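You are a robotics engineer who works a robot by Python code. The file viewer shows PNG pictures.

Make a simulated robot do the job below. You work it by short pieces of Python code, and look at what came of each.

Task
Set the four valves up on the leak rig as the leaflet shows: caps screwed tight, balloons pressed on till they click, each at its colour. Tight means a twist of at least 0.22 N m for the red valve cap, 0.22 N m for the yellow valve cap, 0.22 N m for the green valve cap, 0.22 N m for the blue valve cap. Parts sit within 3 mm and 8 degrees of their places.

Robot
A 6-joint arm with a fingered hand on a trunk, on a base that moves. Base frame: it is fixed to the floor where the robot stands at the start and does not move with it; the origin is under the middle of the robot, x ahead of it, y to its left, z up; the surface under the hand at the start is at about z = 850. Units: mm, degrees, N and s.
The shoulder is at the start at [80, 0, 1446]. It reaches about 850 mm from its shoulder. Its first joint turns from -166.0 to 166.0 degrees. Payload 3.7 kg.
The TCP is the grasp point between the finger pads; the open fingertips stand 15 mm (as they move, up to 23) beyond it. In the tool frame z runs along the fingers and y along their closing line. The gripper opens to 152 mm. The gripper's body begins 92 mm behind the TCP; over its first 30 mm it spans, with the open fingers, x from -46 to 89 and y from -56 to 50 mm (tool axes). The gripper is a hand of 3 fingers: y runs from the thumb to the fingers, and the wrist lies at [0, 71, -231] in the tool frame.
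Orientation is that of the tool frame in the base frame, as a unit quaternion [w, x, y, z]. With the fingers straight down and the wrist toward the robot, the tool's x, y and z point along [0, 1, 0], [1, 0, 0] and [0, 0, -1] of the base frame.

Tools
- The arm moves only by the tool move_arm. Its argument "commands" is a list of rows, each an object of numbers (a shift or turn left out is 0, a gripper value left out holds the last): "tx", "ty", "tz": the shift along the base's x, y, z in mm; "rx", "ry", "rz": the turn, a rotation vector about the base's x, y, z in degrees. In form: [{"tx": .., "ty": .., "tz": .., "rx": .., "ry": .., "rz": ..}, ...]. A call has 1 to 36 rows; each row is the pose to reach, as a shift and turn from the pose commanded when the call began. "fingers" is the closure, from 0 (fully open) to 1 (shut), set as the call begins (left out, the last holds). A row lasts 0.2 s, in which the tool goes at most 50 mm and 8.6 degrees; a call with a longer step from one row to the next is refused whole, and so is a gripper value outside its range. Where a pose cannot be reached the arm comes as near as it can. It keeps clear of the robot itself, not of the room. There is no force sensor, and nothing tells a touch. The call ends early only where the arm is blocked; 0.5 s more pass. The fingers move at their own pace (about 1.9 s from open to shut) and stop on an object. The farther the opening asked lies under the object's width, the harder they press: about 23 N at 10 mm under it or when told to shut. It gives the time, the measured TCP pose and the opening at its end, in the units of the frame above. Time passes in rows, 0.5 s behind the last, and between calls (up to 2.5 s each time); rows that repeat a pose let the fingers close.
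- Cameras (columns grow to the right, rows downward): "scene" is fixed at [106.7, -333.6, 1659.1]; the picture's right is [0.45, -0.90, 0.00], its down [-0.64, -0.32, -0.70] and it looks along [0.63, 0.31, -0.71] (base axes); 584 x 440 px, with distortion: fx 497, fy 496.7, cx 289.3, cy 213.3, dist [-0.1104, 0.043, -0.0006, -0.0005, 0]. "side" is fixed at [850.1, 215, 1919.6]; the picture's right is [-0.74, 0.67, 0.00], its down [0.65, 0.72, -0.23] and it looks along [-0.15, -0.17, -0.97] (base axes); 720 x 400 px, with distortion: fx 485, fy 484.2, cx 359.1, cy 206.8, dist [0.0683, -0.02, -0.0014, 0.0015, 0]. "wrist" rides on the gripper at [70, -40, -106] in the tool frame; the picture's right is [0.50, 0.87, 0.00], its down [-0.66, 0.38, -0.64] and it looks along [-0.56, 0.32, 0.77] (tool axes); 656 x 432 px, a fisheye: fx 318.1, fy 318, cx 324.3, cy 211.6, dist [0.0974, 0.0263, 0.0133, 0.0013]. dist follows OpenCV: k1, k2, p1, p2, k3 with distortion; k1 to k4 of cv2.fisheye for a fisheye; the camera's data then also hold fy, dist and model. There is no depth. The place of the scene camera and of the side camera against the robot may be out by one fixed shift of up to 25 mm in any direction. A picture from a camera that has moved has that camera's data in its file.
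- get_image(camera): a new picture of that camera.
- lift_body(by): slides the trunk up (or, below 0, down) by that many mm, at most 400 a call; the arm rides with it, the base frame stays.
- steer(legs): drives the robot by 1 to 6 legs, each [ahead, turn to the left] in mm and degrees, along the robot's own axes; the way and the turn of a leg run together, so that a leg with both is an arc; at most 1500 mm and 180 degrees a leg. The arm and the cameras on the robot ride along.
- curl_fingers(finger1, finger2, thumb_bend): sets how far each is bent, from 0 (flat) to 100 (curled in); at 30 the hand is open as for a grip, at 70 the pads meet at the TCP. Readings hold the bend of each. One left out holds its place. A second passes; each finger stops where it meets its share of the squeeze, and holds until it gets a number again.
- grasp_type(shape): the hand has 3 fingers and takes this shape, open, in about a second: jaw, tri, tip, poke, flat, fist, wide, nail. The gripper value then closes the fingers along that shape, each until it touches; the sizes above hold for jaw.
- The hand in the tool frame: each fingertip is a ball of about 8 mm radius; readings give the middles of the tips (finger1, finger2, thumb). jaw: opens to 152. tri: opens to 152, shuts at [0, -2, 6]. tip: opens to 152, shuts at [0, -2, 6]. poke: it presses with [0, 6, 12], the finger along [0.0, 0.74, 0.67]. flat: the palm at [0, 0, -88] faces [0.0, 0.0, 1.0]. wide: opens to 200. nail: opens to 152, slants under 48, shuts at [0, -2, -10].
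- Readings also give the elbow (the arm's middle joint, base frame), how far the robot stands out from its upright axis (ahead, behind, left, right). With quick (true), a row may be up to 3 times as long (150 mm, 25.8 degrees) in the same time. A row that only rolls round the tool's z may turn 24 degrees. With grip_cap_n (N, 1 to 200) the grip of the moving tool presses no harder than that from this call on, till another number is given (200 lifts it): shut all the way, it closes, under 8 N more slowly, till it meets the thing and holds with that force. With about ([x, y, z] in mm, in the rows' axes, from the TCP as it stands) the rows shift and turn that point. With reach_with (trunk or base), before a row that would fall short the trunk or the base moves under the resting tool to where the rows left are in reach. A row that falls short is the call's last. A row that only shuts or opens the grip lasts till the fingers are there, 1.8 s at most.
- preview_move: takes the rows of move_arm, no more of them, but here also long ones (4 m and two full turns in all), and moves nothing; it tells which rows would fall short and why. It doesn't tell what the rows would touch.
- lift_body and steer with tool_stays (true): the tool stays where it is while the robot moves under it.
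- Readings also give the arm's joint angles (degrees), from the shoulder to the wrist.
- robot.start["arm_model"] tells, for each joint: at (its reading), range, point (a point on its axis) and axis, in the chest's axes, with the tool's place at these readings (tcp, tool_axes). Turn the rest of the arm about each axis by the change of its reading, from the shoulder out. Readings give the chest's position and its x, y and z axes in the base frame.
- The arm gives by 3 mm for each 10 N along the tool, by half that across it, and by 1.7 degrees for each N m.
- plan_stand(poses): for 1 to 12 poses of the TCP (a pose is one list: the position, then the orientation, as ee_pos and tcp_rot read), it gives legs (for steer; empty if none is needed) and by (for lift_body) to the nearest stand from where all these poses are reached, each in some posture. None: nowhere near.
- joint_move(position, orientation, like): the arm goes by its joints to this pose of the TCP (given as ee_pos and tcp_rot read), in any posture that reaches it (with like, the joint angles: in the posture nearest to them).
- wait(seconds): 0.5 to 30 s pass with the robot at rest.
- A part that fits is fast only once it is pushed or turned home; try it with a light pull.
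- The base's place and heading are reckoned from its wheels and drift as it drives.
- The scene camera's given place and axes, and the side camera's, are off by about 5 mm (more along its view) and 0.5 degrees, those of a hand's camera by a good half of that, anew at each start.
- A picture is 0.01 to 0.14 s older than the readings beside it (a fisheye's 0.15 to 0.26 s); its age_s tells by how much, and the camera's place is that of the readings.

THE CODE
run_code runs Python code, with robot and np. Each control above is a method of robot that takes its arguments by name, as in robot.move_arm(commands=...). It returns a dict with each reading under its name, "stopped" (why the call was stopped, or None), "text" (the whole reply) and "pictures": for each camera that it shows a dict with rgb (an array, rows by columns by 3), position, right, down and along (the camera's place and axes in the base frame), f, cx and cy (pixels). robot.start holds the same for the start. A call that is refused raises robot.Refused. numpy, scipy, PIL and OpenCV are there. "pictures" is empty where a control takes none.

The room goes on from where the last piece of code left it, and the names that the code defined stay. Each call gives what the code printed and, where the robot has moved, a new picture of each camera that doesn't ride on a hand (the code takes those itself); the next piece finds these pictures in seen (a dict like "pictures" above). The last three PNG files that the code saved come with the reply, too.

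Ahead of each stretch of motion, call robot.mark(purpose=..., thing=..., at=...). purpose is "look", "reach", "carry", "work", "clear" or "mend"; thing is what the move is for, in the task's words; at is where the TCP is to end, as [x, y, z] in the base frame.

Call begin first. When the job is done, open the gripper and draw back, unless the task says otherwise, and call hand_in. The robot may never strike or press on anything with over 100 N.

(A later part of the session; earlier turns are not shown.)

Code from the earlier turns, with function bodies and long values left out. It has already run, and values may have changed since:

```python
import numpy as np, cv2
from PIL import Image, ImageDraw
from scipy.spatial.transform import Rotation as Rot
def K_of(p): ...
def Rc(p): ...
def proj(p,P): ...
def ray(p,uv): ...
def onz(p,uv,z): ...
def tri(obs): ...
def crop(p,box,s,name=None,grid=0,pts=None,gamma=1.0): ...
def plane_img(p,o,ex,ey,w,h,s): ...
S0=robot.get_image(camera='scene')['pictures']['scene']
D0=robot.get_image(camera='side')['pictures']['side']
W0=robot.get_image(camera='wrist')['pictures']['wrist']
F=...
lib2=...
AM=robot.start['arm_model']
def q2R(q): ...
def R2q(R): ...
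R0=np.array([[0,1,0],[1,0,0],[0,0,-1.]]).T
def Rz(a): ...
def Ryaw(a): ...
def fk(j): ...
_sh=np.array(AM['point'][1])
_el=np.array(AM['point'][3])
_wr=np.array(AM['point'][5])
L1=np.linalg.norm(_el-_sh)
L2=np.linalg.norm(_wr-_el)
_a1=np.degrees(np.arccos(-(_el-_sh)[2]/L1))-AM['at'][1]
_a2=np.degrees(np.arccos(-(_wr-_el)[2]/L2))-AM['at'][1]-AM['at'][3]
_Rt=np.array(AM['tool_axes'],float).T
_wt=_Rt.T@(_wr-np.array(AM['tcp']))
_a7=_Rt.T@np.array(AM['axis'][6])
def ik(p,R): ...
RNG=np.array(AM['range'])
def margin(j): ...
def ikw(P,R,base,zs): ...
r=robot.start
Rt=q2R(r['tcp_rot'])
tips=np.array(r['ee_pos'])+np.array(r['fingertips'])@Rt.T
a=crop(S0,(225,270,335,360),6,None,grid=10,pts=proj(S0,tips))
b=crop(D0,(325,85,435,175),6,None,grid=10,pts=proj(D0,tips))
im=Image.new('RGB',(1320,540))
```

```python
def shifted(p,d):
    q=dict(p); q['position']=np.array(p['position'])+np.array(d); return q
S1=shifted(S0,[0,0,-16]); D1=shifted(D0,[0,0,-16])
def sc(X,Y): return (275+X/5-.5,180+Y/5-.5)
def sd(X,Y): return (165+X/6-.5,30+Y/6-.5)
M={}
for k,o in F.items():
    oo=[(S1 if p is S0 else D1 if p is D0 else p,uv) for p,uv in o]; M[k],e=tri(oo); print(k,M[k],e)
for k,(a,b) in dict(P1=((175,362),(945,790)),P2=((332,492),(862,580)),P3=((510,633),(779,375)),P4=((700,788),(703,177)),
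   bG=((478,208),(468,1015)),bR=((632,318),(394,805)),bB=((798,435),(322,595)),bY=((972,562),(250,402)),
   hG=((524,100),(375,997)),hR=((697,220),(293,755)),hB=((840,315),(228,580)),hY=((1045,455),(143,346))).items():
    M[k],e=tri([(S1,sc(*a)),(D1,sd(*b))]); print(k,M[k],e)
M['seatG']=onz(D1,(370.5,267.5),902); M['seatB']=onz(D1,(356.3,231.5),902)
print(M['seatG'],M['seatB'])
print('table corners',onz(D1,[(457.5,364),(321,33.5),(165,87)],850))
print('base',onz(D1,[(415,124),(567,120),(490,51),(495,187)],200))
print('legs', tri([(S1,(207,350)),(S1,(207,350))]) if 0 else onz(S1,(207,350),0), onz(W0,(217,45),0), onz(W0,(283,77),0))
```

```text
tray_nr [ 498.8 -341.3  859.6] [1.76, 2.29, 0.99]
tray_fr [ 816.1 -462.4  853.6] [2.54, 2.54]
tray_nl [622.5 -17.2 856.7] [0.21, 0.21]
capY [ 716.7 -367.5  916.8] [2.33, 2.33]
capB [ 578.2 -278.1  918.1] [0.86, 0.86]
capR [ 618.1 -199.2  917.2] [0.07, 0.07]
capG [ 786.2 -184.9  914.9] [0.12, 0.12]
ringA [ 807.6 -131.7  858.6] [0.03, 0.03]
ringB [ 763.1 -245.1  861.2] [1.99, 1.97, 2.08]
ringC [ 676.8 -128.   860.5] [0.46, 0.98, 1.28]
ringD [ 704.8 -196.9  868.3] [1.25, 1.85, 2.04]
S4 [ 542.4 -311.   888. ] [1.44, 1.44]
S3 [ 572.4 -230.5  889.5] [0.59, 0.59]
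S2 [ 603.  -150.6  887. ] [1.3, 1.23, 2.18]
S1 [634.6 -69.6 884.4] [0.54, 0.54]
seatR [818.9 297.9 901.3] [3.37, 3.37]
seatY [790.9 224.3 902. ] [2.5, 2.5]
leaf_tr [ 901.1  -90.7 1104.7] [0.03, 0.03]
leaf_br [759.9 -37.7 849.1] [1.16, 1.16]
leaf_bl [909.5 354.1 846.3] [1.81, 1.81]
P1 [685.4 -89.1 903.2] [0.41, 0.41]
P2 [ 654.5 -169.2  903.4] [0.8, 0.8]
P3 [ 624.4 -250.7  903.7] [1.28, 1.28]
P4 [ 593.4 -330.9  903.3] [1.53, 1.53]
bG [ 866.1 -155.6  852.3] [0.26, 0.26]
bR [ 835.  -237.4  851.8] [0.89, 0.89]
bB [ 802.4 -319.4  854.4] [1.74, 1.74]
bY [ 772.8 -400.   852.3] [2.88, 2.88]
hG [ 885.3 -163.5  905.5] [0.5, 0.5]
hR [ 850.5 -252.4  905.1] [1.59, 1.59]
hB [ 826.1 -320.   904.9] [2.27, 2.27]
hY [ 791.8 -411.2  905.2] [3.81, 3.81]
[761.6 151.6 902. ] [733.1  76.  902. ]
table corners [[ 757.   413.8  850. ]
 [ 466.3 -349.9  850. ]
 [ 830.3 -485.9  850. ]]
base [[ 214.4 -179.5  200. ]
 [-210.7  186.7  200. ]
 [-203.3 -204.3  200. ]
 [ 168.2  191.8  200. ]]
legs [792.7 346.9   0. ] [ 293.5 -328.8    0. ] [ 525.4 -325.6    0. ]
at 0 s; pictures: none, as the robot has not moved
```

```python
def yaws(P,base,zs,m=3):
    ok=[]
    for y in range(-180,180,5):
        j=ikw(P,Ryaw(y),base,zs)
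        ok.append(j is not None and margin(j)>=m and j[3]>=22)
    out=[];st=None
    ys=list(range(-180,180,5))
    for y,o in zip(ys+[180],ok+[False]):
        if o and st is None: st=y
        if not o and st is not None: out.append((st,y-5)); st=None
    return out
T={'seatR':(819,298,905),'seatRhi':(819,298,1000),'seatB':(733,76,905),'S1':(634,-70,885),'S4':(542,-311,885),'P1':(685,-89,885),'capY':(717,-367,880),'ringA':(807,-131,866),'bG':(866,-155,875),'bR':(835,-237,875),'bY':(773,-400,875)}
for base in [(230,0,0),(270,0,0),(300,0,0)]:
  for zs in (1446,1380,1320):
    print(base,zs)
    print('   ',{k:yaws(P,base,zs) for k,P in T.items()})
```

```text
(230, 0, 0) 1446
    {'seatR': [], 'seatRhi': [(-180, -160), (-140, -85), (145, 175)], 'seatB': [(-180, -180), (-160, -55), (75, 175)], 'S1': [(-180, -90), (65, 160)], 'S4': [(-180, -120), (15, 115), (135, 175)], 'P1': [(-180, -80), (55, 155), (175, 175)], 'capY': [(-180, -175), (90, 130), (145, 175)], 'ringA': [(-180, -125), (100, 155), (175, 175)], 'bG': [], 'bR': [], 'bY': []}
(230, 0, 0) 1380
    {'seatR': [(-180, -160), (-140, -95), (155, 175)], 'seatRhi': [(-180, -160), (-135, -70), (130, 175)], 'seatB': [(-180, -180), (-155, -80), (100, 175)], 'S1': [(-180, -110), (85, 155)], 'S4': [(-180, -145), (35, 115), (140, 175)], 'P1': [(-180, -105), (75, 155)], 'capY': [(-180, -145), (60, 125), (150, 175)], 'ringA': [(-180, -95), (65, 155), (175, 175)], 'bG': [(-180, -145), (110, 155), (175, 175)], 'bR': [(-180, -150), (100, 145), (165, 175)], 'bY': []}
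(230, 0, 0) 1320
    {'seatR': [(-180, -160), (-140, -75), (135, 175)], 'seatRhi': [(-180, -165), (-135, -60), (120, 175)], 'seatB': [(-155, -95), (115, 175)], 'S1': [(-180, -125), (100, 155)], 'S4': [(-180, -160), (55, 115), (140, 175)], 'P1': [(-180, -120), (95, 155)], 'capY': [(-180, -120), (40, 125), (150, 175)], 'ringA': [(-180, -65), (35, 155), (175, 175)], 'bG': [(-180, -120), (90, 155), (175, 175)], 'bR': [(-180, -130), (80, 145), (165, 175)], 'bY': [(-180, -175), (95, 130), (150, 175)]}
(270, 0, 0) 1446
    {'seatR': [(-180, -155), (-140, -95), (160, 175)], 'seatRhi': [(-180, -160), (-135, -55), (120, 175)], 'seatB': [(-180, -180), (-160, -65), (85, 175)], 'S1': [(-180, -95), (70, 155), (175, 175)], 'S4': [(-180, -130), (15, 110), (130, 175)], 'P1': [(-180, -90), (60, 155), (175, 175)], 'capY': [(-180, -155), (65, 125), (145, 175)], 'ringA': [(-180, -95), (65, 155), (175, 175)], 'bG': [(-180, -145), (110, 155), (170, 175)], 'bR': [(-180, -155), (105, 145), (165, 175)], 'bY': []}
(270, 0, 0) 1380
    {'seatR': [(-180, -160), (-135, -65), (130, 175)], 'seatRhi': [(-180, -160), (-135, -35), (100, 175)], 'seatB': [(-180, -180), (-155, -85), (105, 175)], 'S1': [(-180, -115), (85, 155)], 'S4': [(-180, -150), (35, 110), (135, 175)], 'P1': [(-180, -110), (80, 155), (175, 175)], 'capY': [(-180, -120), (30, 125), (145, 175)], 'ringA': [(-180, -55), (20, 155), (175, 175)], 'bG': [(-180, -110), (80, 155), (175, 175)], 'bR': [(-180, -120), (70, 145), (165, 175)], 'bY': [(-180, -175), (90, 125), (145, 175)]}
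(270, 0, 0) 1320
    {'seatR': [(-180, -160), (-135, -45), (110, 175)], 'seatRhi': [(-180, -160), (-135, -60), (125, 175)], 'seatB': [(-155, -100), (125, 175)], 'S1': [(-180, -130), (105, 155)], 'S4': [(-180, -170), (50, 110), (135, 175)], 'P1': [(-180, -125), (95, 150)], 'capY': [(-180, -110), (-95, -95), (5, 5), (20, 125), (145, 175)], 'ringA': [(-180, -100), (70, 150), (175, 175)], 'bG': [(-180, -90), (55, 150), (175, 175)], 'bR': [(-180, -100), (50, 140), (165, 175)], 'bY': [(-180, -150), (65, 125), (150, 175)]}
(300, 0, 0) 1446
    {'seatR': [(-180, -155), (-135, -70), (140, 175)], 'seatRhi': [(-180, -160), (-135, -30), (100, 175)], 'seatB': [(-180, -180), (-155, -70), (95, 175)], 'S1': [(-180, -100), (70, 155), (175, 175)], 'S4': [(-180, -140), (15, 105), (130, 175)], 'P1': [(-180, -95), (65, 155), (175, 175)], 'capY': [(-180, -140), (45, 125), (140, 175)], 'ringA': [(-180, -70), (35, 155), (175, 175)], 'bG': [(-180, -120), (85, 155), (170, 175)], 'bR': [(-180, -135), (80, 145), (160, 175)], 'bY': [(105, 125), (145, 160)]}
(300, 0, 0) 1380
    {'seatR': [(-180, -155), (-135, -45), (110, 175)], 'seatRhi': [(-180, -160), (-130, -50), (120, 175)], 'seatB': [(-180, -180), (-155, -85), (110, 175)], 'S1': [(-180, -120), (85, 155), (175, 175)], 'S4': [(-180, -160), (35, 105), (130, 175)], 'P1': [(-180, -115), (80, 150), (175, 175)], 'capY': [(-180, -105), (10, 120), (145, 175)], 'ringA': [(-180, -90), (55, 150), (175, 175)], 'bG': [(-180, -90), (55, 150), (175, 175)], 'bR': [(-180, -100), (45, 140), (165, 175)], 'bY': [(-180, -160), (70, 125), (145, 175)]}
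(300, 0, 0) 1320
    {'seatR': [(-180, -160), (-135, -35), (105, 175)], 'seatRhi': [(-180, -160), (-130, -70), (135, 175)], 'seatB': [(-180, -180), (-155, -105), (130, 175)], 'S1': [(-180, -135), (105, 150)], 'S4': [(-180, -175), (50, 105), (130, 175)], 'P1': [(-180, -130), (100, 150), (175, 175)], 'capY': [(-180, -130), (35, 120), (145, 175)], 'ringA': [(-180, -110), (75, 150), (175, 175)], 'bG': [(-180, -90), (55, 150), (175, 175)], 'bR': [(-180, -95), (40, 140), (165, 175)], 'bY': [(-180, -135), (45, 125), (145, 175)]}
at 0 s; pictures: none, as the robot has not moved
```

```python
lib3=r'''
import pickle
class St: pass
if 'G' not in globals():
    G=St(); G.P=np.array(robot.start['ee_pos'],float); G.R=R0.copy(); G.log=[]; G.pics=[]; G.last=robot.start; G.base=(0,0,0); G.zs=1446.
def yaw_of(R):
    Q=R@R0.T; return np.degrees(np.arctan2(Q[1,0]-Q[0,1],Q[0,0]+Q[1,1]))
def report(r,tag=''):
    G.last=r; Rm=q2R(r['tcp_rot']); dr=np.degrees(Rot.from_matrix(Rm@G.R.T).as_rotvec())
    G.log.append((tag,G.P.copy(),G.R.copy(),{k:v for k,v in r.items() if k!='pictures'}))
    print(f"{tag} t={r['t']} cmd={np.round(G.P,1)} yaw={yaw_of(G.R):.1f} meas-cmd={np.round(np.array(r['ee_pos'])-G.P,1)} drot={[round(float(x),2) for x in dr]} open={r['opening']} stopped={r['stopped']}")
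    print('    j',r['joint angles'],'tips',r['fingertips'],'bend',r['bend'],'zs',r['chest position'][2])
    if r['stopped'] or 'short' in r['text']: print(r['text'])
def mkrows(poses):
    rows=[]
    for P,R in poses:
        t=np.array(P)-G.P; v=np.degrees(Rot.from_matrix(R@G.R.T).as_rotvec())
        rows.append(dict(tx=float(t[0]),ty=float(t[1]),tz=float(t[2]),rx=float(v[0]),ry=float(v[1]),rz=float(v[2])))
    return rows
def path(wps,v=42,w=7.5,blend=25,ease=True,vend=None):
    """wps: list of (P,R or yaw). Rounded polyline, sampled into rows."""
    Ps=[G.P.copy()]; Rs=[G.R.copy()]
    for P,R in wps:
        Ps.append(np.array(P,float)); Rs.append(Rs[-1] if R is None else (Ryaw(R) if np.isscalar(R) else R))
    dense=[]
    for i in range(len(Ps)-1):
        rv=Rot.from_matrix(Rs[i+1]@Rs[i].T).as_rotvec()
        for s in np.linspace(0,1,200,endpoint=False):
            dense.append((Ps[i]+(Ps[i+1]-Ps[i])*s,i,s*rv))
    dense.append((Ps[-1],len(Ps)-1,np.zeros(3)))
    DP=np.array([d[0] for d in dense])
    for i in range(1,len(Ps)-1):
        la=np.linalg.norm(Ps[i]-Ps[i-1]); lb=np.linalg.norm(Ps[i+1]-Ps[i])
        if la<1e-6 or lb<1e-6 or blend<=0: continue
        b=min(blend,.45*la,.45*lb); ia=int(200*b/la); ib=int(200*b/lb)
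        if ia<1 or ib<1: continue
        A=DP[200*i-ia].copy(); B=DP[200*i+ib].copy()
        ss=np.r_[np.linspace(0,.5,ia,endpoint=False),np.linspace(.5,1,ib+1)]
        DP[200*i-ia:200*i+ib+1]=np.outer((1-ss)**2,A)+np.outer(2*ss*(1-ss),Ps[i])+np.outer(ss**2,B)
    DR=Rot.from_rotvec(np.array([d[2] for d in dense]))*Rot.from_matrix(np.array([Rs[d[1]] for d in dense]))
    dl=np.linalg.norm(np.diff(DP,axis=0),axis=1)/v; da=np.degrees((DR[1:]*DR[:-1].inv()).magnitude())/w
    T=np.r_[0,np.cumsum(np.maximum(dl,da)+1e-9)]; tot=T[-1]
    if ease and tot>1.5:
        n=int(np.ceil(tot+1.4)); wts=np.ones(n); wts[0]=.5; wts[-1]=.35
        if n>3: wts[-2]=.75
    else:
        n=max(1,int(np.ceil(tot-1e-6))); wts=np.ones(n)
    ts=np.cumsum(wts)/wts.sum()*tot; out=[]
    for t in ts:
        x=np.interp(t,T,np.arange(len(T))); i=min(int(x),len(T)-2); f=x-i
        Rr=(Rot.from_rotvec((DR[i+1]*DR[i].inv()).as_rotvec()*f)*DR[i]).as_matrix()
        out.append((DP[i]*(1-f)+DP[i+1]*f,Rr))
    out[-1]=(Ps[-1],Rs[-1])
    return out
def check(poses):
    ms=[margin(ikw(P,R,G.base,G.zs)) for P,R in poses]; return np.round(ms,0)
def run(poses,tag='',**kw):
    r=robot.move_arm(commands=mkrows(poses),**kw)
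    G.P=np.array(poses[-1][0],float); G.R=poses[-1][1].copy(); report(r,tag); return r
def go(wps,tag='',v=42,w=7.5,blend=25,hold=0,ease=True,**kw):
    ps=path(wps,v,w,blend,ease); ps+= [ps[-1]]*hold
    m=check(ps)
    if m.min()<0.5:
        pv=robot.preview_move(commands=mkrows(ps)); print(m,pv['text']); raise RuntimeError('path near limits')
    return run(ps,tag,**kw)
def snap(tag='',cam='wrist'):
    r=robot.get_image(camera=cam); p=dict(r['pictures'][cam]); p.update(tag=tag,cam=cam,cmdP=G.P.copy(),cmdR=G.R.copy(),rd={k:v for k,v in G.last.items() if k!='pictures'})
    G.pics.append(p); p['id']=len(G.pics)-1; print('pic',p['id'],cam,tag); return p
'''
open('lib3.py','w').write(lib3); exec(lib3)
W0.update(tag='start',cam='wrist',cmdP=G.P.copy(),cmdR=G.R.copy(),rd={k:v for k,v in robot.start.items() if k!='pictures'},id=0); G.pics.append(W0)
ps=path([((545,-71,928),30),((605,-70,975),122)],w=8.2)
print(len(ps),check(ps))
print(robot.preview_move(commands=mkrows(ps))['text'])
for k in ['S1','S2','S3','S4','P1','capR','ringC','bR','bY','seatR','seatB']:
    P=M[k].copy(); az=np.degrees(np.arctan2(P[1]-31,P[0]-369))
    for z in (880,975):
        P[2]=z; print(k,z,round(az),ikw(P,Ryaw(az+145),(290,20,8),1410))
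print(ikw((605,-70,975),Ryaw(122),(290,20,8),1446))
```

```text
17 [ 2.  2.  3.  3.  4.  5.  7.  9. 12. 14. 18. 21. 25. 28. 32. 35. 36.]
every row is in reach
fingertips at the last pose, as now bent (base frame): [[520.0, -73.0, 969.0], [644.0, 5.0, 969.0], [649.0, -141.0, 969.0]]
S1 880 -21 [  18.6  -11.     0.   117.9  -27.8  -77.7 -136. ]
S1 975 -21 [  18.6   -5.     0.   134.3  -27.4  -97.7 -146.4]
S2 880 -38 [  36.2   -9.     0.   116.   -27.5  -77.7 -136.6]
S2 975 -38 [  36.2   -3.1    0.   132.3  -27.1  -97.4 -146.7]
S3 880 -52 [  51.7   -3.2    0.   110.3  -26.9  -77.2 -137.6]
S3 975 -52 [  51.7    2.4    0.   126.   -26.4  -96.3 -147.2]
S4 880 -63 [  64.     5.3    0.   100.4  -26.4  -75.4 -138.2]
S4 975 -63 [  64.    10.3    0.   115.6  -25.6  -93.6 -147.1]
P1 880 -21 [  20.6   -2.1    0.   109.   -26.8  -77.  -137.8]
P1 975 -21 [  20.6    3.5    0.   124.6  -26.3  -96.  -147.2]
capR 880 -43 [  42.6   -1.9    0.   108.9  -26.8  -77.  -137.8]
capR 975 -43 [  42.6    3.6    0.   124.5  -26.2  -96.  -147.2]
ringC 880 -27 [  27.3   -0.7    0.   107.6  -26.7  -76.8 -137.9]
ringC 975 -27 [  27.3    4.7    0.   123.1  -26.1  -95.6 -147.2]
bR 880 -30 [  33.1   34.     0.    55.7  -28.3  -60.2 -132.4]
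bR 975 -30 [  33.1   34.8    0.    75.1  -24.9  -78.2 -142. ]
bY 880 -47 None
bY 975 -47 [  50.5   46.1    0.    53.   -26.   -68.3 -137.7]
seatR 880 31 [ -27.7   30.6    0.    62.   -27.7  -62.7 -133.8]
seatR 975 31 [ -27.7   32.1    0.    80.   -24.8  -80.3 -142.8]
seatB 880 7 [  -6.5    2.6    0.   103.7  -26.6  -76.1 -138.1]
seatB 975 7 [  -6.5    7.8    0.   119.1  -25.8  -94.6 -147.2]
[  19.7  -12.8    0.   132.7  -27.7  -89.8 -141.2]
at 0 s; pictures: scene, side
```

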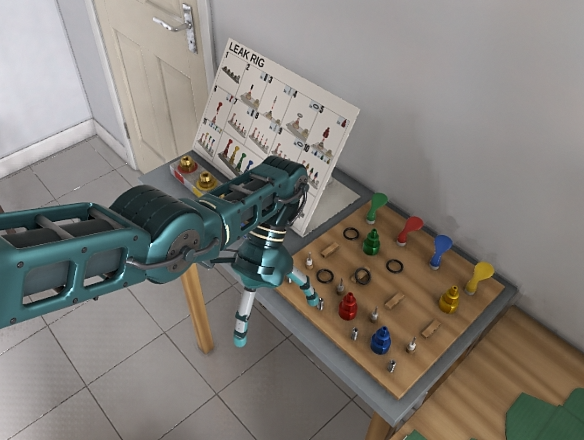

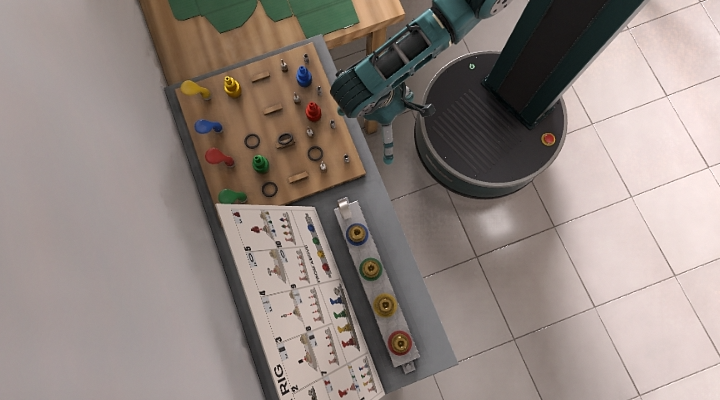

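```python
robot.mark(purpose='reach',thing='spring for the red valve',at=[605,-70,975])
run(ps,'toS1')
p=snap('preDrive'); crop(p,(0,0,656,432),2,'a.png',grid=20)
print(p['position'], (np.array(p['position'])-np.array(G.last['ee_pos']))@q2R(G.last['tcp_rot']))
```

```text
toS1 t=3.8 cmd=[605. -70. 975.] yaw=122.0 meas-cmd=[ 1.5 -0.6  0.9] drot=[0.0, 0.0, -0.06] open=151.8 stopped=None
    j [1.2, 35.4, 0.0, 66.4, -33.1, -79.3, -123.6] tips [[73.1, 41.9, 5.9], [-73.2, 41.6, 6.1], [0.4, -84.3, 6.5]] bend [30.0, 30.0, 30.0] zs 1445.9
pic 1 wrist preDrive
[ 569.9 -141.7 1082.5] [  68.7  -41.  -106.6]
at 4 s; pictures: scene, side, a.png
```

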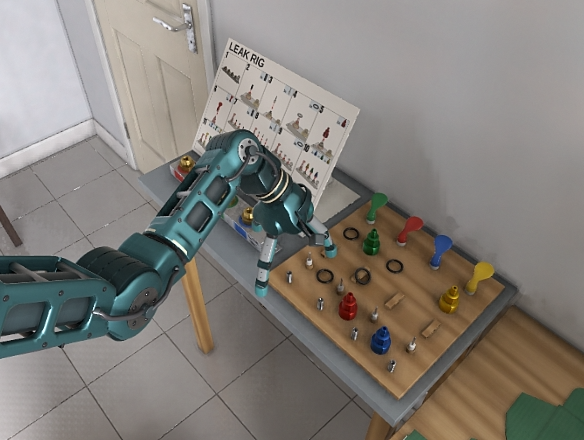

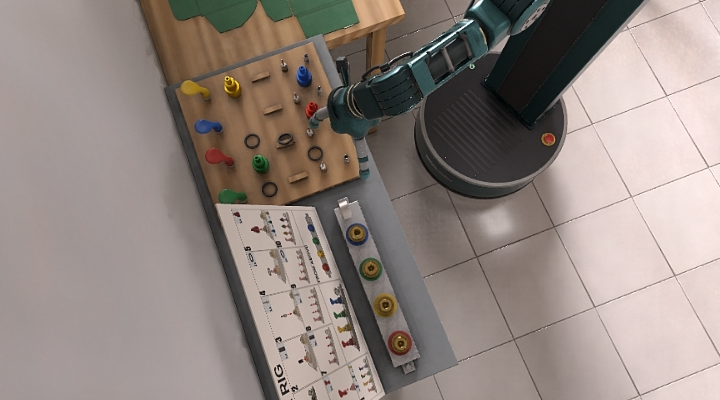

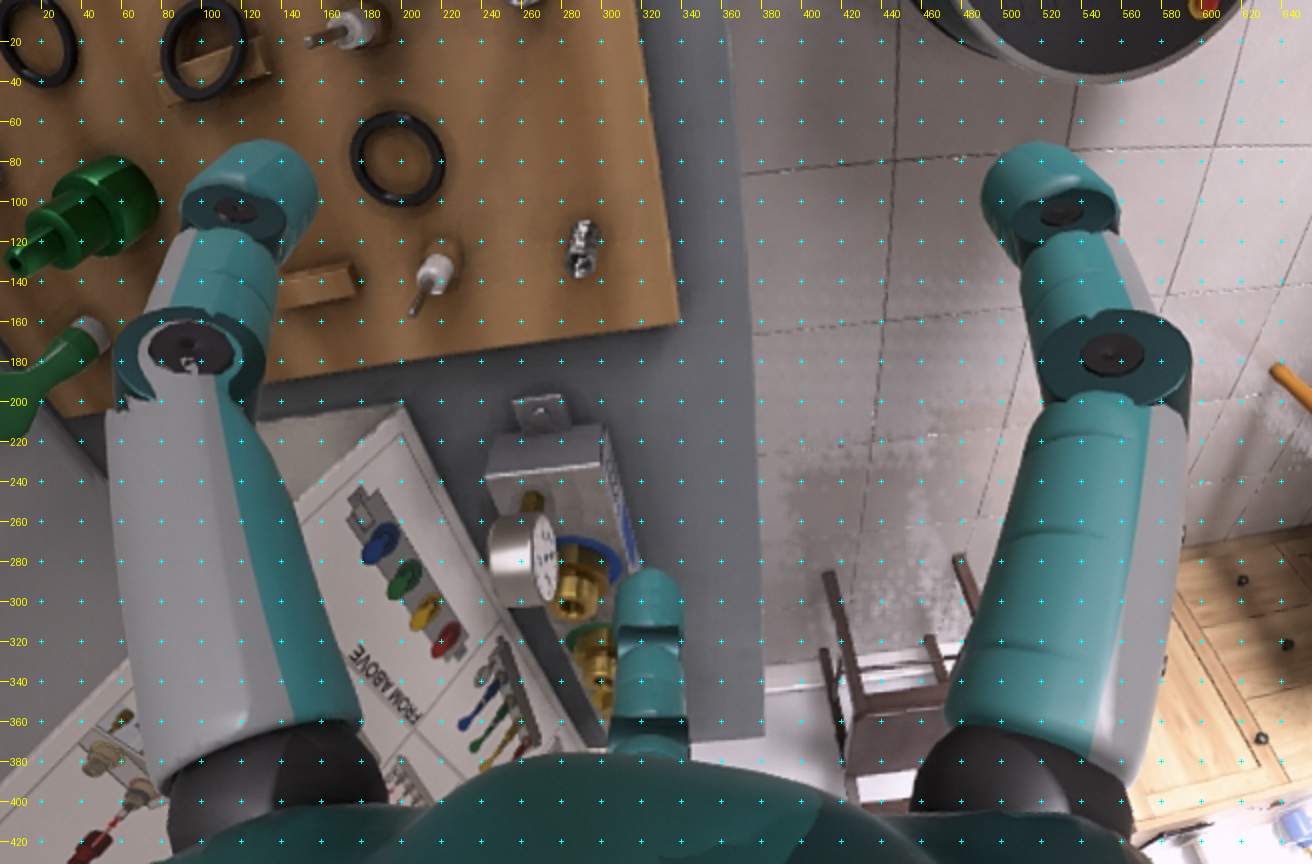

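```python
Spre=seen['scene']; Dpre=seen['side']
robot.mark(purpose='reach',thing='spring for the red valve (stand at the table)',at=[605,-70,975])
r=robot.steer(legs=[[291,8]],tool_stays=True)
print(r['text'])
report(r,'drive')
p=snap('postDrive'); crop(p,(0,0,656,432),2,'a.png',grid=20)
print(p['position'], (np.array(p['position'])-np.array(G.last['ee_pos']))@q2R(G.last['tcp_rot']))
```

```text
t: 10.0
ee_pos: [602.0, -72.2, 976.2]
tcp_rot: [-0.001, -0.274, 0.962, -0.001]
opening: 151.8
shape: jaw
bend: [30.0, 30.0, 30.0]
fingertips: [[73.1, 41.9, 5.9], [-73.2, 41.6, 6.1], [0.4, -84.3, 6.5]]
joint angles: [19.7, -12.5, 0.0, 132.8, -27.7, -90.3, -141.6]
elbow: [327.8, 39.9, 1105.6]
trunk travel left (down, up): [-806.0, 34.0]
robot x, y, heading: [290.7, 19.1, 7.7]
stands out: [362.0, 268.0, 304.0, 304.0]
chest position: [288.4, 19.4, 1446.4]
chest axes: [[0.9911, 0.1332, 0.0004], [-0.1332, 0.9911, 0.0], [-0.0004, -0.0001, 1.0]]
drive t=10.0 cmd=[605. -70. 975.] yaw=122.0 meas-cmd=[-3.  -2.2  1.2] drot=[-0.14, 0.08, -0.2] open=151.8 stopped=None
    j [19.7, -12.5, 0.0, 132.8, -27.7, -90.3, -141.6] tips [[73.1, 41.9, 5.9], [-73.2, 41.6, 6.1], [0.4, -84.3, 6.5]] bend [30.0, 30.0, 30.0] zs 1446.4
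pic 2 wrist postDrive
[ 566.5 -144.  1082.2] [  68.3  -42.5 -105.8]
at 10 s; pictures: scene, side, a.png
```

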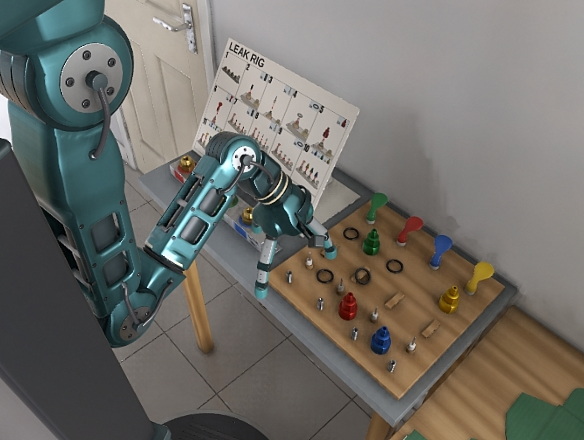

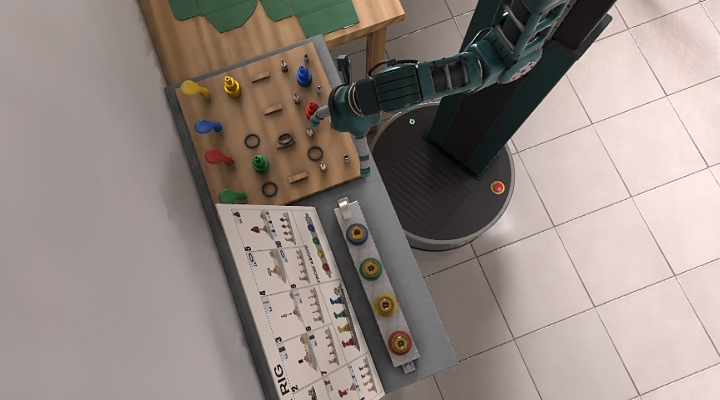

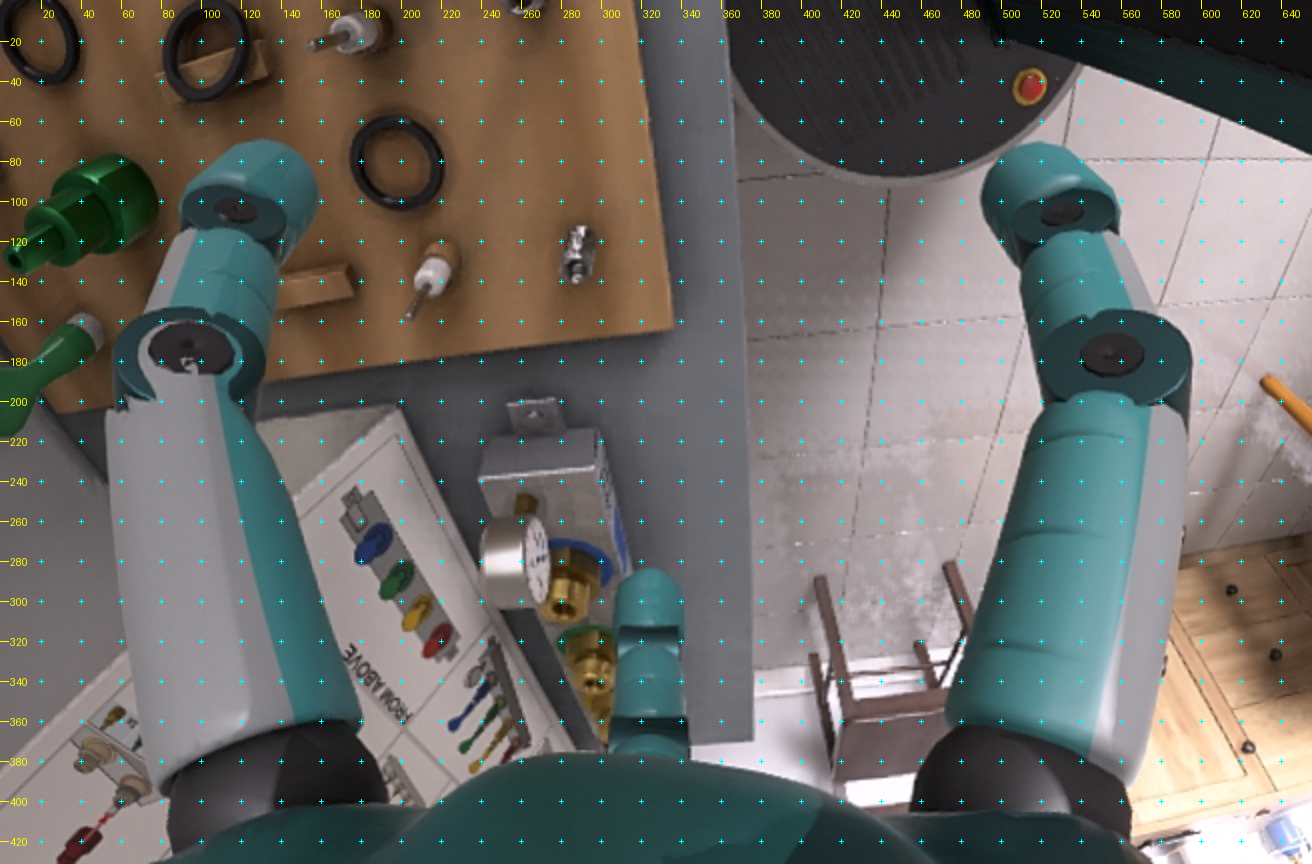

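```python
np.set_printoptions(precision=2,suppress=True,linewidth=170)
G.base=(289.5,19.3,7.7); G.P=np.array([602.6,-71.8,975.8]); G.R=Ryaw(121.8)
p=G.pics[2]; p['cmdP']=G.P.copy(); p['cmdR']=G.R.copy()
print(onz(p,(288,135.5),886),onz(p,(289.3,117),857), onz(p,(198,81),859.5), onz(p,(204.5,157.5),903))
print(onz(G.pics[1],(290,133),886),onz(G.pics[1],(291.5,114.5),857), onz(G.pics[1],(198.5,79),859.5))
robot.mark(purpose='reach',thing='spring for the red valve',at=[633,-71,925])
go([((633,-71,925),121.8)],'hoverS1',v=14,fingers=0.72)
p=snap('hoverS1'); crop(p,(0,0,656,432),2,'a.png',grid=20)
print(p['position'], (np.array(p['position'])-np.array(G.last['ee_pos']))@q2R(G.last['tcp_rot']))
```

```text
[634.01 -70.37 886.  ] [634.91 -72.27 857.  ] [ 676.71 -130.74  859.5 ] [685.52 -91.03 903.  ]
[634.87 -67.82 886.  ] [635.4  -69.62 857.  ] [ 678.65 -128.1   859.5 ]
hoverS1 t=11.7 cmd=[633. -71. 925.] yaw=121.8 meas-cmd=[ 0.5 -1.   1.9] drot=[-0.06, 0.22, -0.0] open=63.9 stopped=None
    j [18.0, -9.9, 0.0, 119.2, -28.9, -81.3, -135.0] tips [[31.2, 18.2, 7.5], [-31.1, 18.0, 7.3], [0.1, -47.0, 6.7]] bend [55.0, 55.0, 50.0] zs 1446.4
pic 3 wrist hoverS1
[ 597.3 -142.8 1032.2] [  68.48  -40.99 -105.08]
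at 12 s; pictures: scene, side, a.png
```

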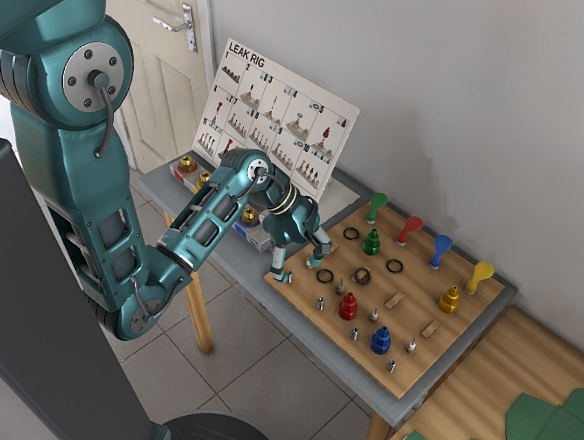

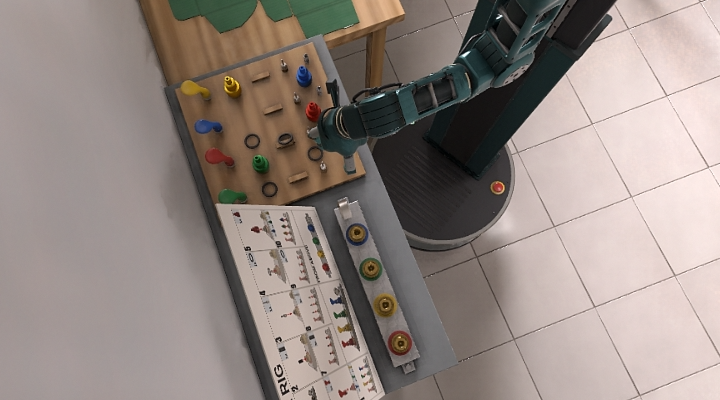

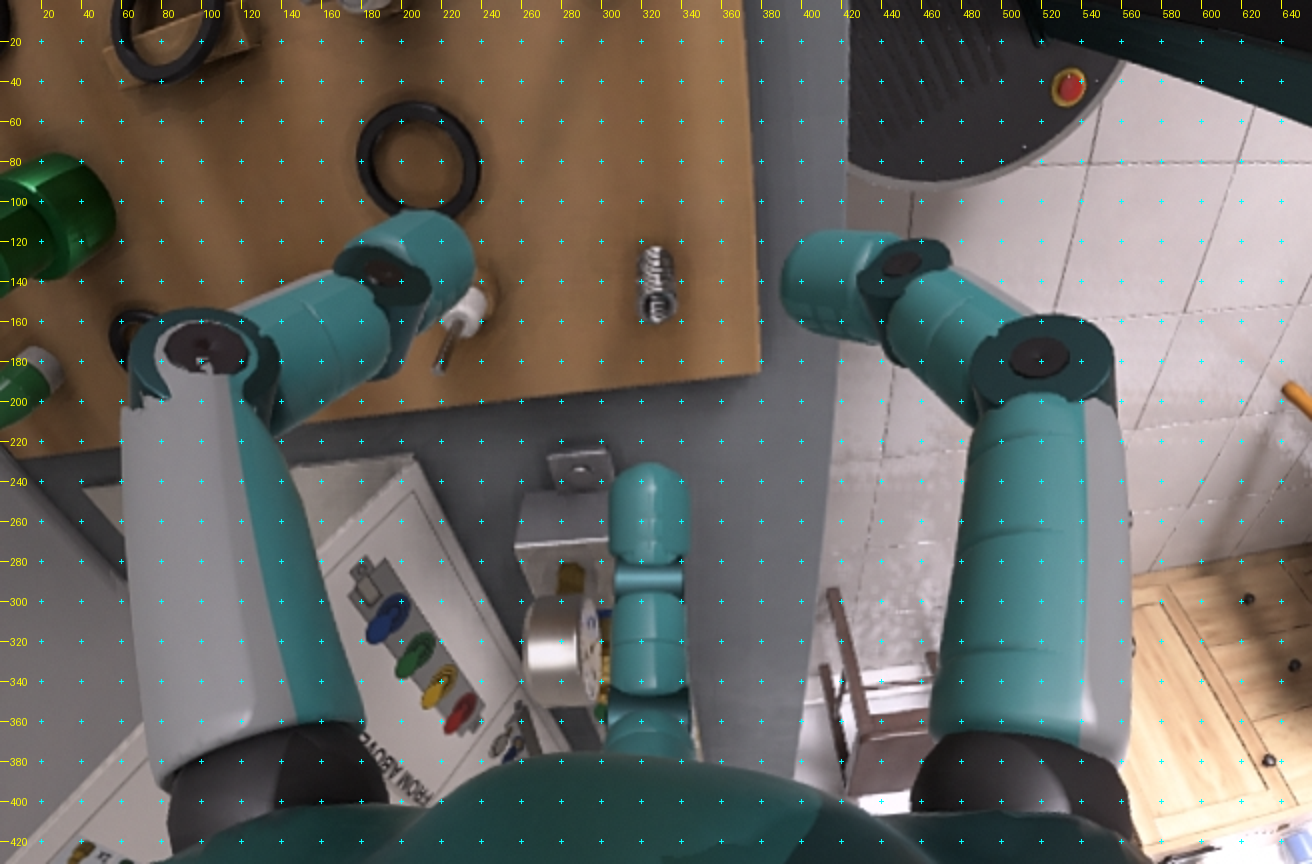

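```python
r=robot.get_image(camera='wrist'); print({k:v for k,v in r.items() if k!='pictures'})
p=snap('hoverS1b'); crop(p,(0,0,656,432),2,'a.png',grid=20)
crop(p,(290,105,370,185),10,'b.png',grid=10)
crop(G.pics[2],(250,90,330,170),10,'c.png',grid=10)
```

```text
{'stopped': None, 'text': 'taken', 'taken': ''}
pic 4 wrist hoverS1b
at 12 s; pictures: a.png, b.png, c.png
```

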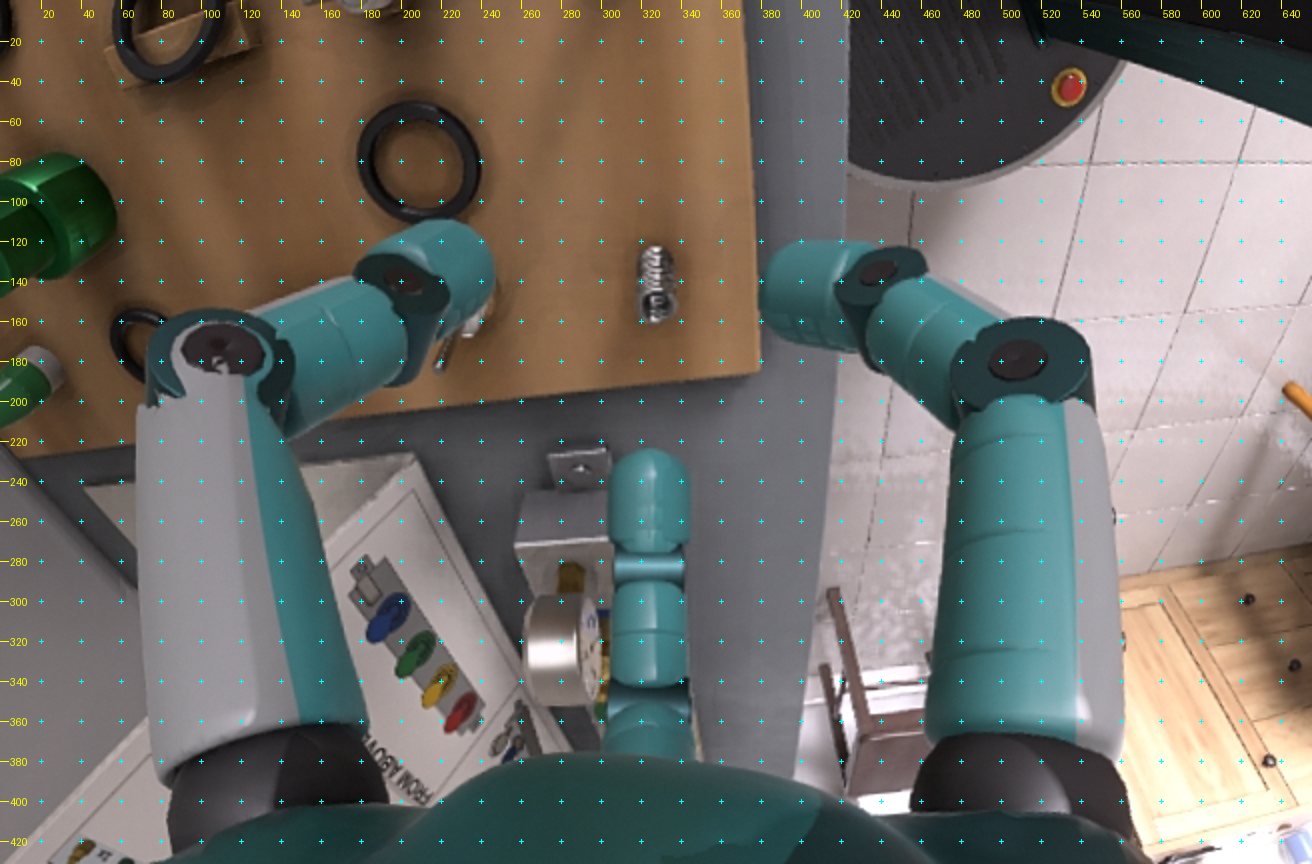

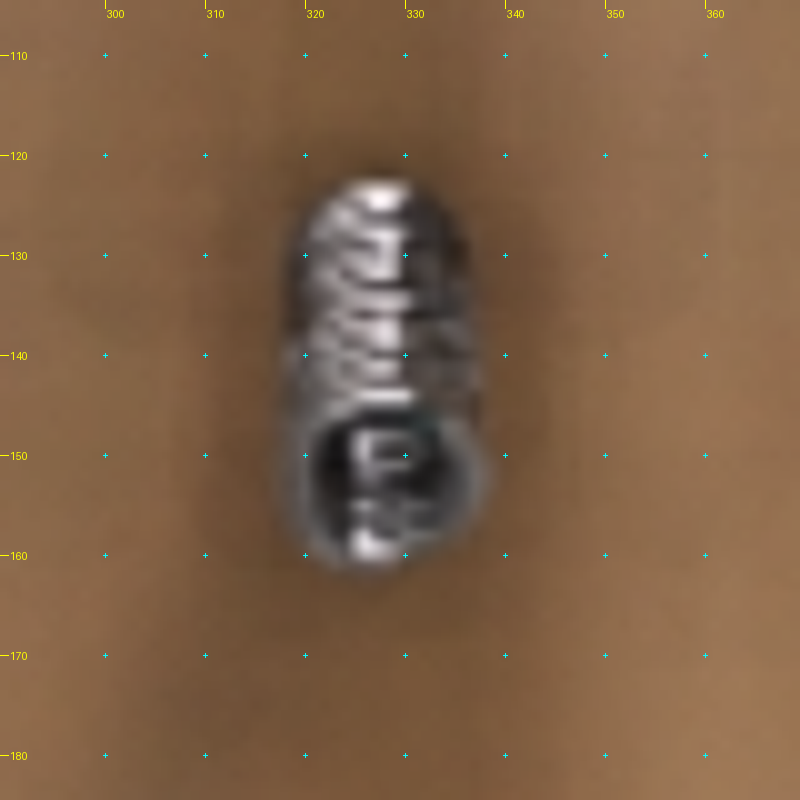

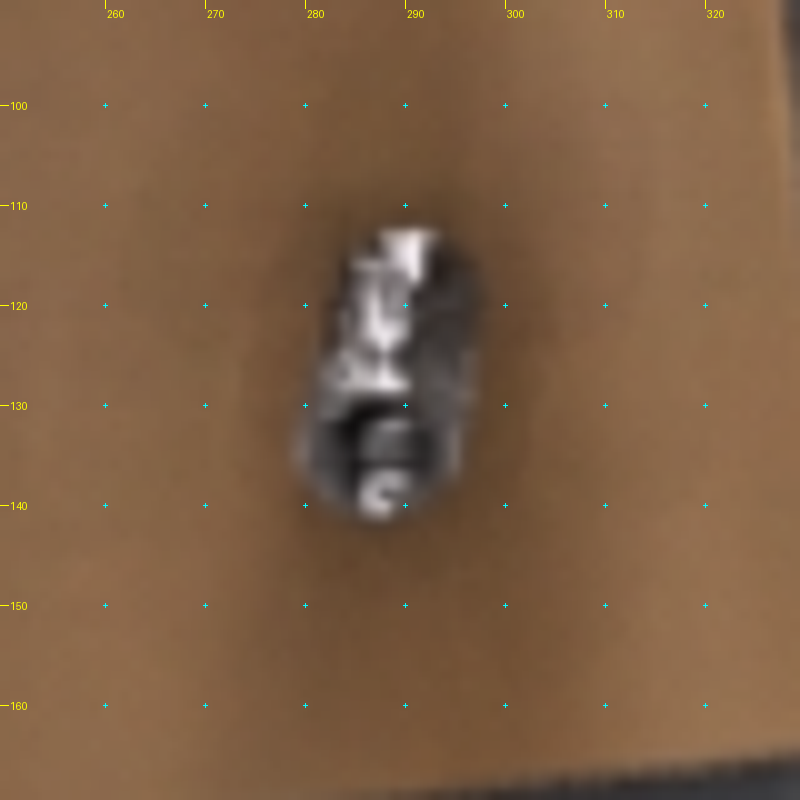

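```python
lib4=r'''
if not hasattr(G,'ct'):
    G.ct=np.array([69.5,-40.3,-106.]); 
    Rs=[q2R(p['rd']['tcp_rot']).T@Rc(p).T for p in G.pics if p['cam']=='wrist']
    G.cR=Rot.from_matrix(Rs).mean().as_matrix()   # columns: right, down, along in tool axes
def cam(p,P=None,R=None):
    """camera model of a wrist picture from commanded (or given) pose and the calibrated mount"""
    if isinstance(p,int): p=G.pics[p]
    q=dict(p); P=p.get('fitP',p['cmdP']) if P is None else P; R=p.get('fitR',p['cmdR']) if R is None else R
    q['position']=P+R@G.ct; A=R@G.cR; q['right'],q['down'],q['along']=A[:,0],A[:,1],A[:,2]; return q
def toolcam(p): return cam(p,np.zeros(3),np.eye(3))
def circ(c,r,n=72,R=None):
    a=np.linspace(0,2*np.pi,n,endpoint=False); X=np.c_[r*np.cos(a),r*np.sin(a),0*a]
    if R is not None: X=X@R.T
    return np.array(c,float)+X
def overlay(q,box,s,name=None,curves=(),grid=10,gamma=1.0):
    im=crop(q,box,s,None,grid=grid,gamma=gamma); d=ImageDraw.Draw(im)
    cols=[(255,0,255),(0,255,0),(0,255,255),(255,255,0),(255,128,0)]
    for i,C in enumerate(curves):
        for u,v in proj(q,C):
            X=(u-box[0]+.5)*s; Y=(v-box[1]+.5)*s; d.rectangle([X-.6,Y-.6,X+.6,Y+.6],fill=cols[i%5])
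    if name: im.save(name)
    return im
def hcat(ims,name):
    W=sum(i.width for i in ims); H=max(i.height for i in ims); im=Image.new('RGB',(W,H)); x=0
    for i in ims: im.paste(i,(x,0)); x+=i.width
    im.save(name)
def boxat(q,P,hw,hh=None):
    u,v=proj(q,P)[0]; hh=hh or hw; return (int(u-hw),int(v-hh),int(u+hw),int(v+hh))
'''
open('lib4.py','w').write(lib4); exec(lib4)
print(np.round(G.cR.T,4))
for p in G.pics: print(np.round((q2R(p['rd']['tcp_rot']).T@Rc(p).T).T.ravel(),4), p['position']-p['cmdP']-p['cmdR']@G.ct)
print(tri([(cam(2),(287.3,134.7)),(cam(4),(327.7,152.3))]))
print(tri([(cam(0),(462.8,222.8)),(cam(1),(290,132.7))]))
print(tri([(cam(0),(437,267)),(cam(1),(198.5,79))]),tri([(cam(2),(198,81)),(cam(4),(209,80))]))
for z in (884,886,888): print(z,onz(cam(4),(327.7,152.3),z),onz(cam(2),(287.3,134.7),z))
for z in (855,857,859): print(z,onz(cam(4),(327.3,122.3),z))
print(proj(toolcam(4),[[0,0,z] for z in (-20,-10,0,6,10,20,30,40,60)]))
```

```text
[[ 0.5   0.87 -0.  ]
 [-0.66  0.38 -0.64]
 [-0.56  0.32  0.77]]
[ 0.5   0.86  0.   -0.66  0.38 -0.64 -0.56  0.32  0.77] [-1.5  0.5  1.3]
[ 0.5   0.87 -0.   -0.66  0.38 -0.64 -0.56  0.32  0.76] [ 2.48 -0.69  1.5 ]
[ 0.5   0.87 -0.   -0.66  0.38 -0.64 -0.56  0.32  0.76] [ 1.73 -1.33  0.4 ]
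[ 0.5   0.87  0.   -0.66  0.38 -0.64 -0.56  0.32  0.76] [ 2.13 -0.93  1.2 ]
[ 0.5   0.87  0.   -0.66  0.38 -0.64 -0.56  0.32  0.76] [ 2.13 -1.03  1.2 ]
(array([631.42, -70.44, 889.08]), [0.02, 0.02])
(array([631.68, -68.7 , 887.79]), [0.09, 0.09])
(array([ 674.73, -127.84,  862.38]), [0.1, 0.1]) (array([ 664.41, -130.02,  881.21]), [0.11, 0.11])
884 [632.74 -67.87 884.  ] [633.16 -68.55 884.  ]
886 [632.23 -68.87 886.  ] [632.47 -69.3  886.  ]
888 [631.72 -69.88 888.  ] [631.78 -70.05 888.  ]
855 [630.77 -71.53 855.  ]
857 [630.37 -72.33 857.  ]
859 [629.97 -73.13 859.  ]
[[324.57 228.02]
 [324.55 210.67]
 [324.52 195.32]
 [324.51 186.94]
 [324.5  181.68]
 [324.48 169.51]
 [324.47 158.62]
 [324.45 148.81]
 [324.43 131.93]]
at 12 s; pictures: none, as the robot has not moved
```

```python
robot.mark(purpose='reach',thing='spring for the red valve',at=[631.8,-69.7,888])
go([((631.8,-69.7,888),121.8)],'atS1',v=12,fingers=0.82,hold=1)
p=snap('atS1'); crop(p,(220,110,430,270),6,'a.png',grid=10,pts=proj(toolcam(p),np.array(G.last['fingertips']+[[0,0,6]])))
```

```text
atS1 t=13.3 cmd=[631.8 -69.7 888. ] yaw=121.8 meas-cmd=[ 1.6 -1.6 -0.1] drot=[-0.09, 0.33, -0.0] open=27.3 stopped=None
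    j [17.7, -10.9, 0.0, 111.9, -29.9, -74.3, -130.7] tips [[19.6, 10.9, 6.0], [-18.5, 10.3, 5.7], [-0.2, -22.5, 5.6]] bend [63.0, 63.0, 63.0] zs 1446.4
pic 5 wrist atS1
at 13 s; pictures: scene, side, a.png
```

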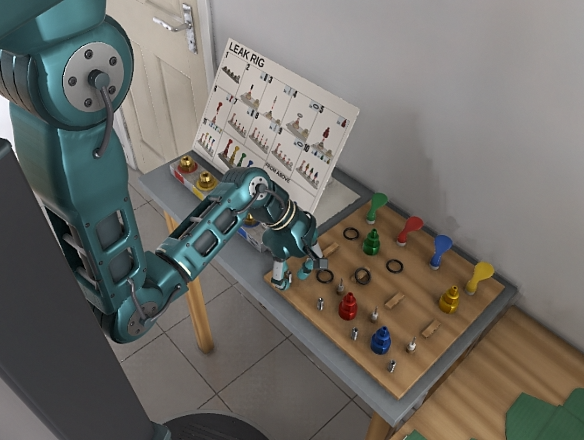

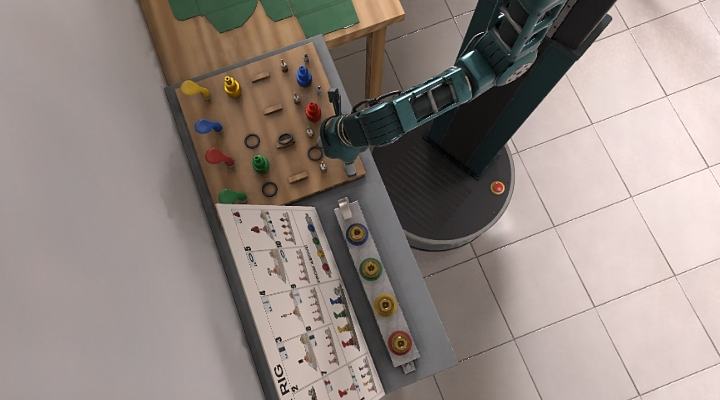

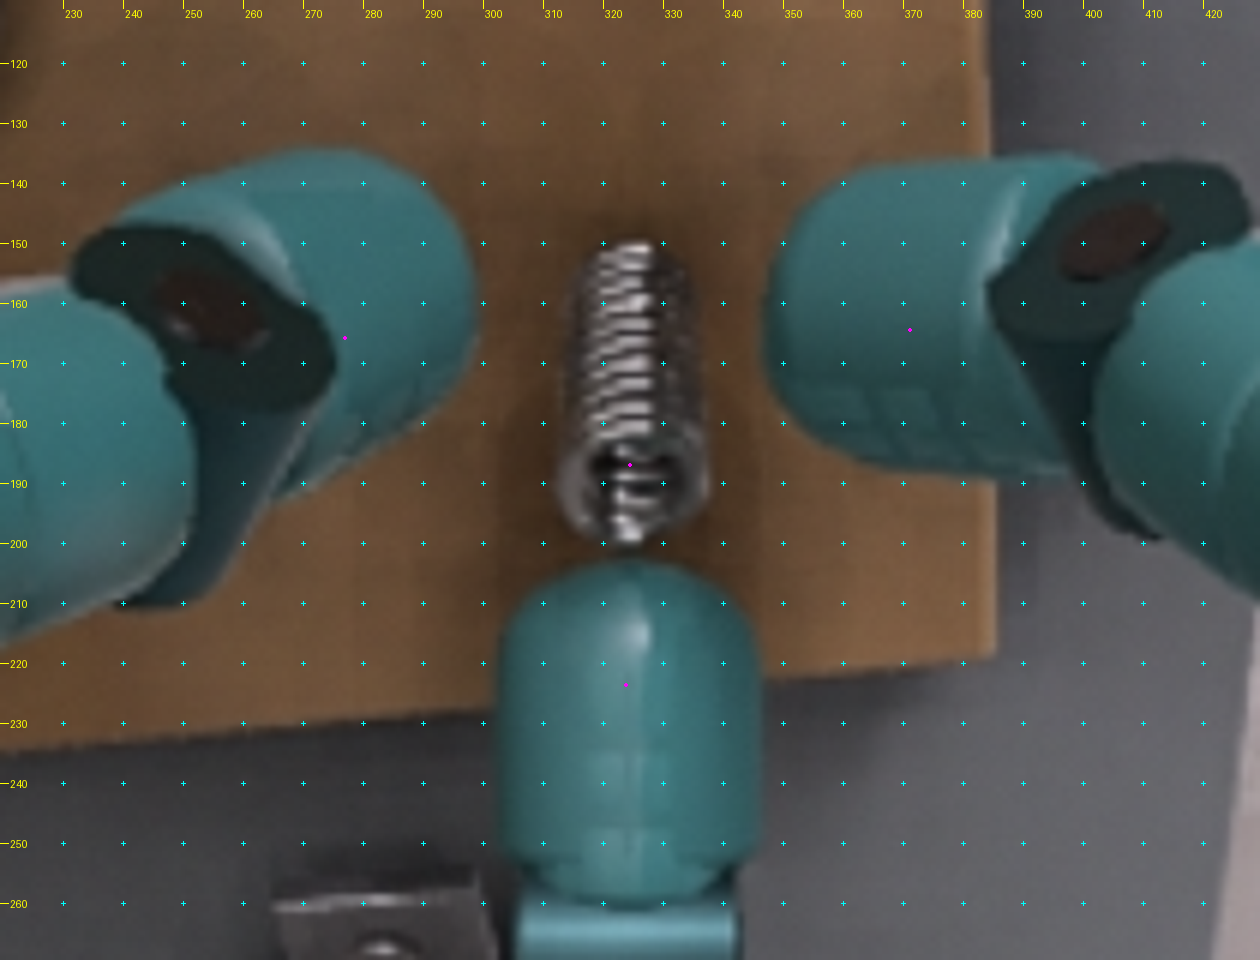

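```python
print(tri([(cam(5),(324.7,190.3)),(cam(4),(327.7,152.3))]),tri([(cam(5),(324.7,190.3)),(cam(2),(287.3,134.7))]))
print('bottom',tri([(cam(5),(324.5,149.7)),(cam(4),(327.3,122.3))]))
for z in (884,886,888): print(z,onz(cam(5),(324.7,190.3),z))
for z in (855,857,859): print(z,onz(cam(5),(324.5,149.7),z))
hcat([crop(G.pics[2],(320,150,350,180),12,grid=5),crop(G.pics[4],(364,170,394,200),12,grid=5),crop(G.pics[5],(370,204,400,234),12,grid=5)],'a.png')
crop(G.pics[5],(0,0,656,432),2,'b.png',grid=20)
```

```text
(array([635.37, -62.76, 873.82]), [0.03, 0.03]) (array([633.3 , -67.79, 881.76]), [0.6, 0.6])
bottom (array([633.2 , -66.88, 843.28]), [0.07, 0.07])
884 [631.89 -69.37 884.  ]
886 [631.2  -70.66 886.  ]
888 [630.51 -71.96 888.  ]
855 [630.2  -72.65 855.  ]
857 [629.68 -73.62 857.  ]
859 [629.16 -74.6  859.  ]
at 13 s; pictures: a.png, b.png
```

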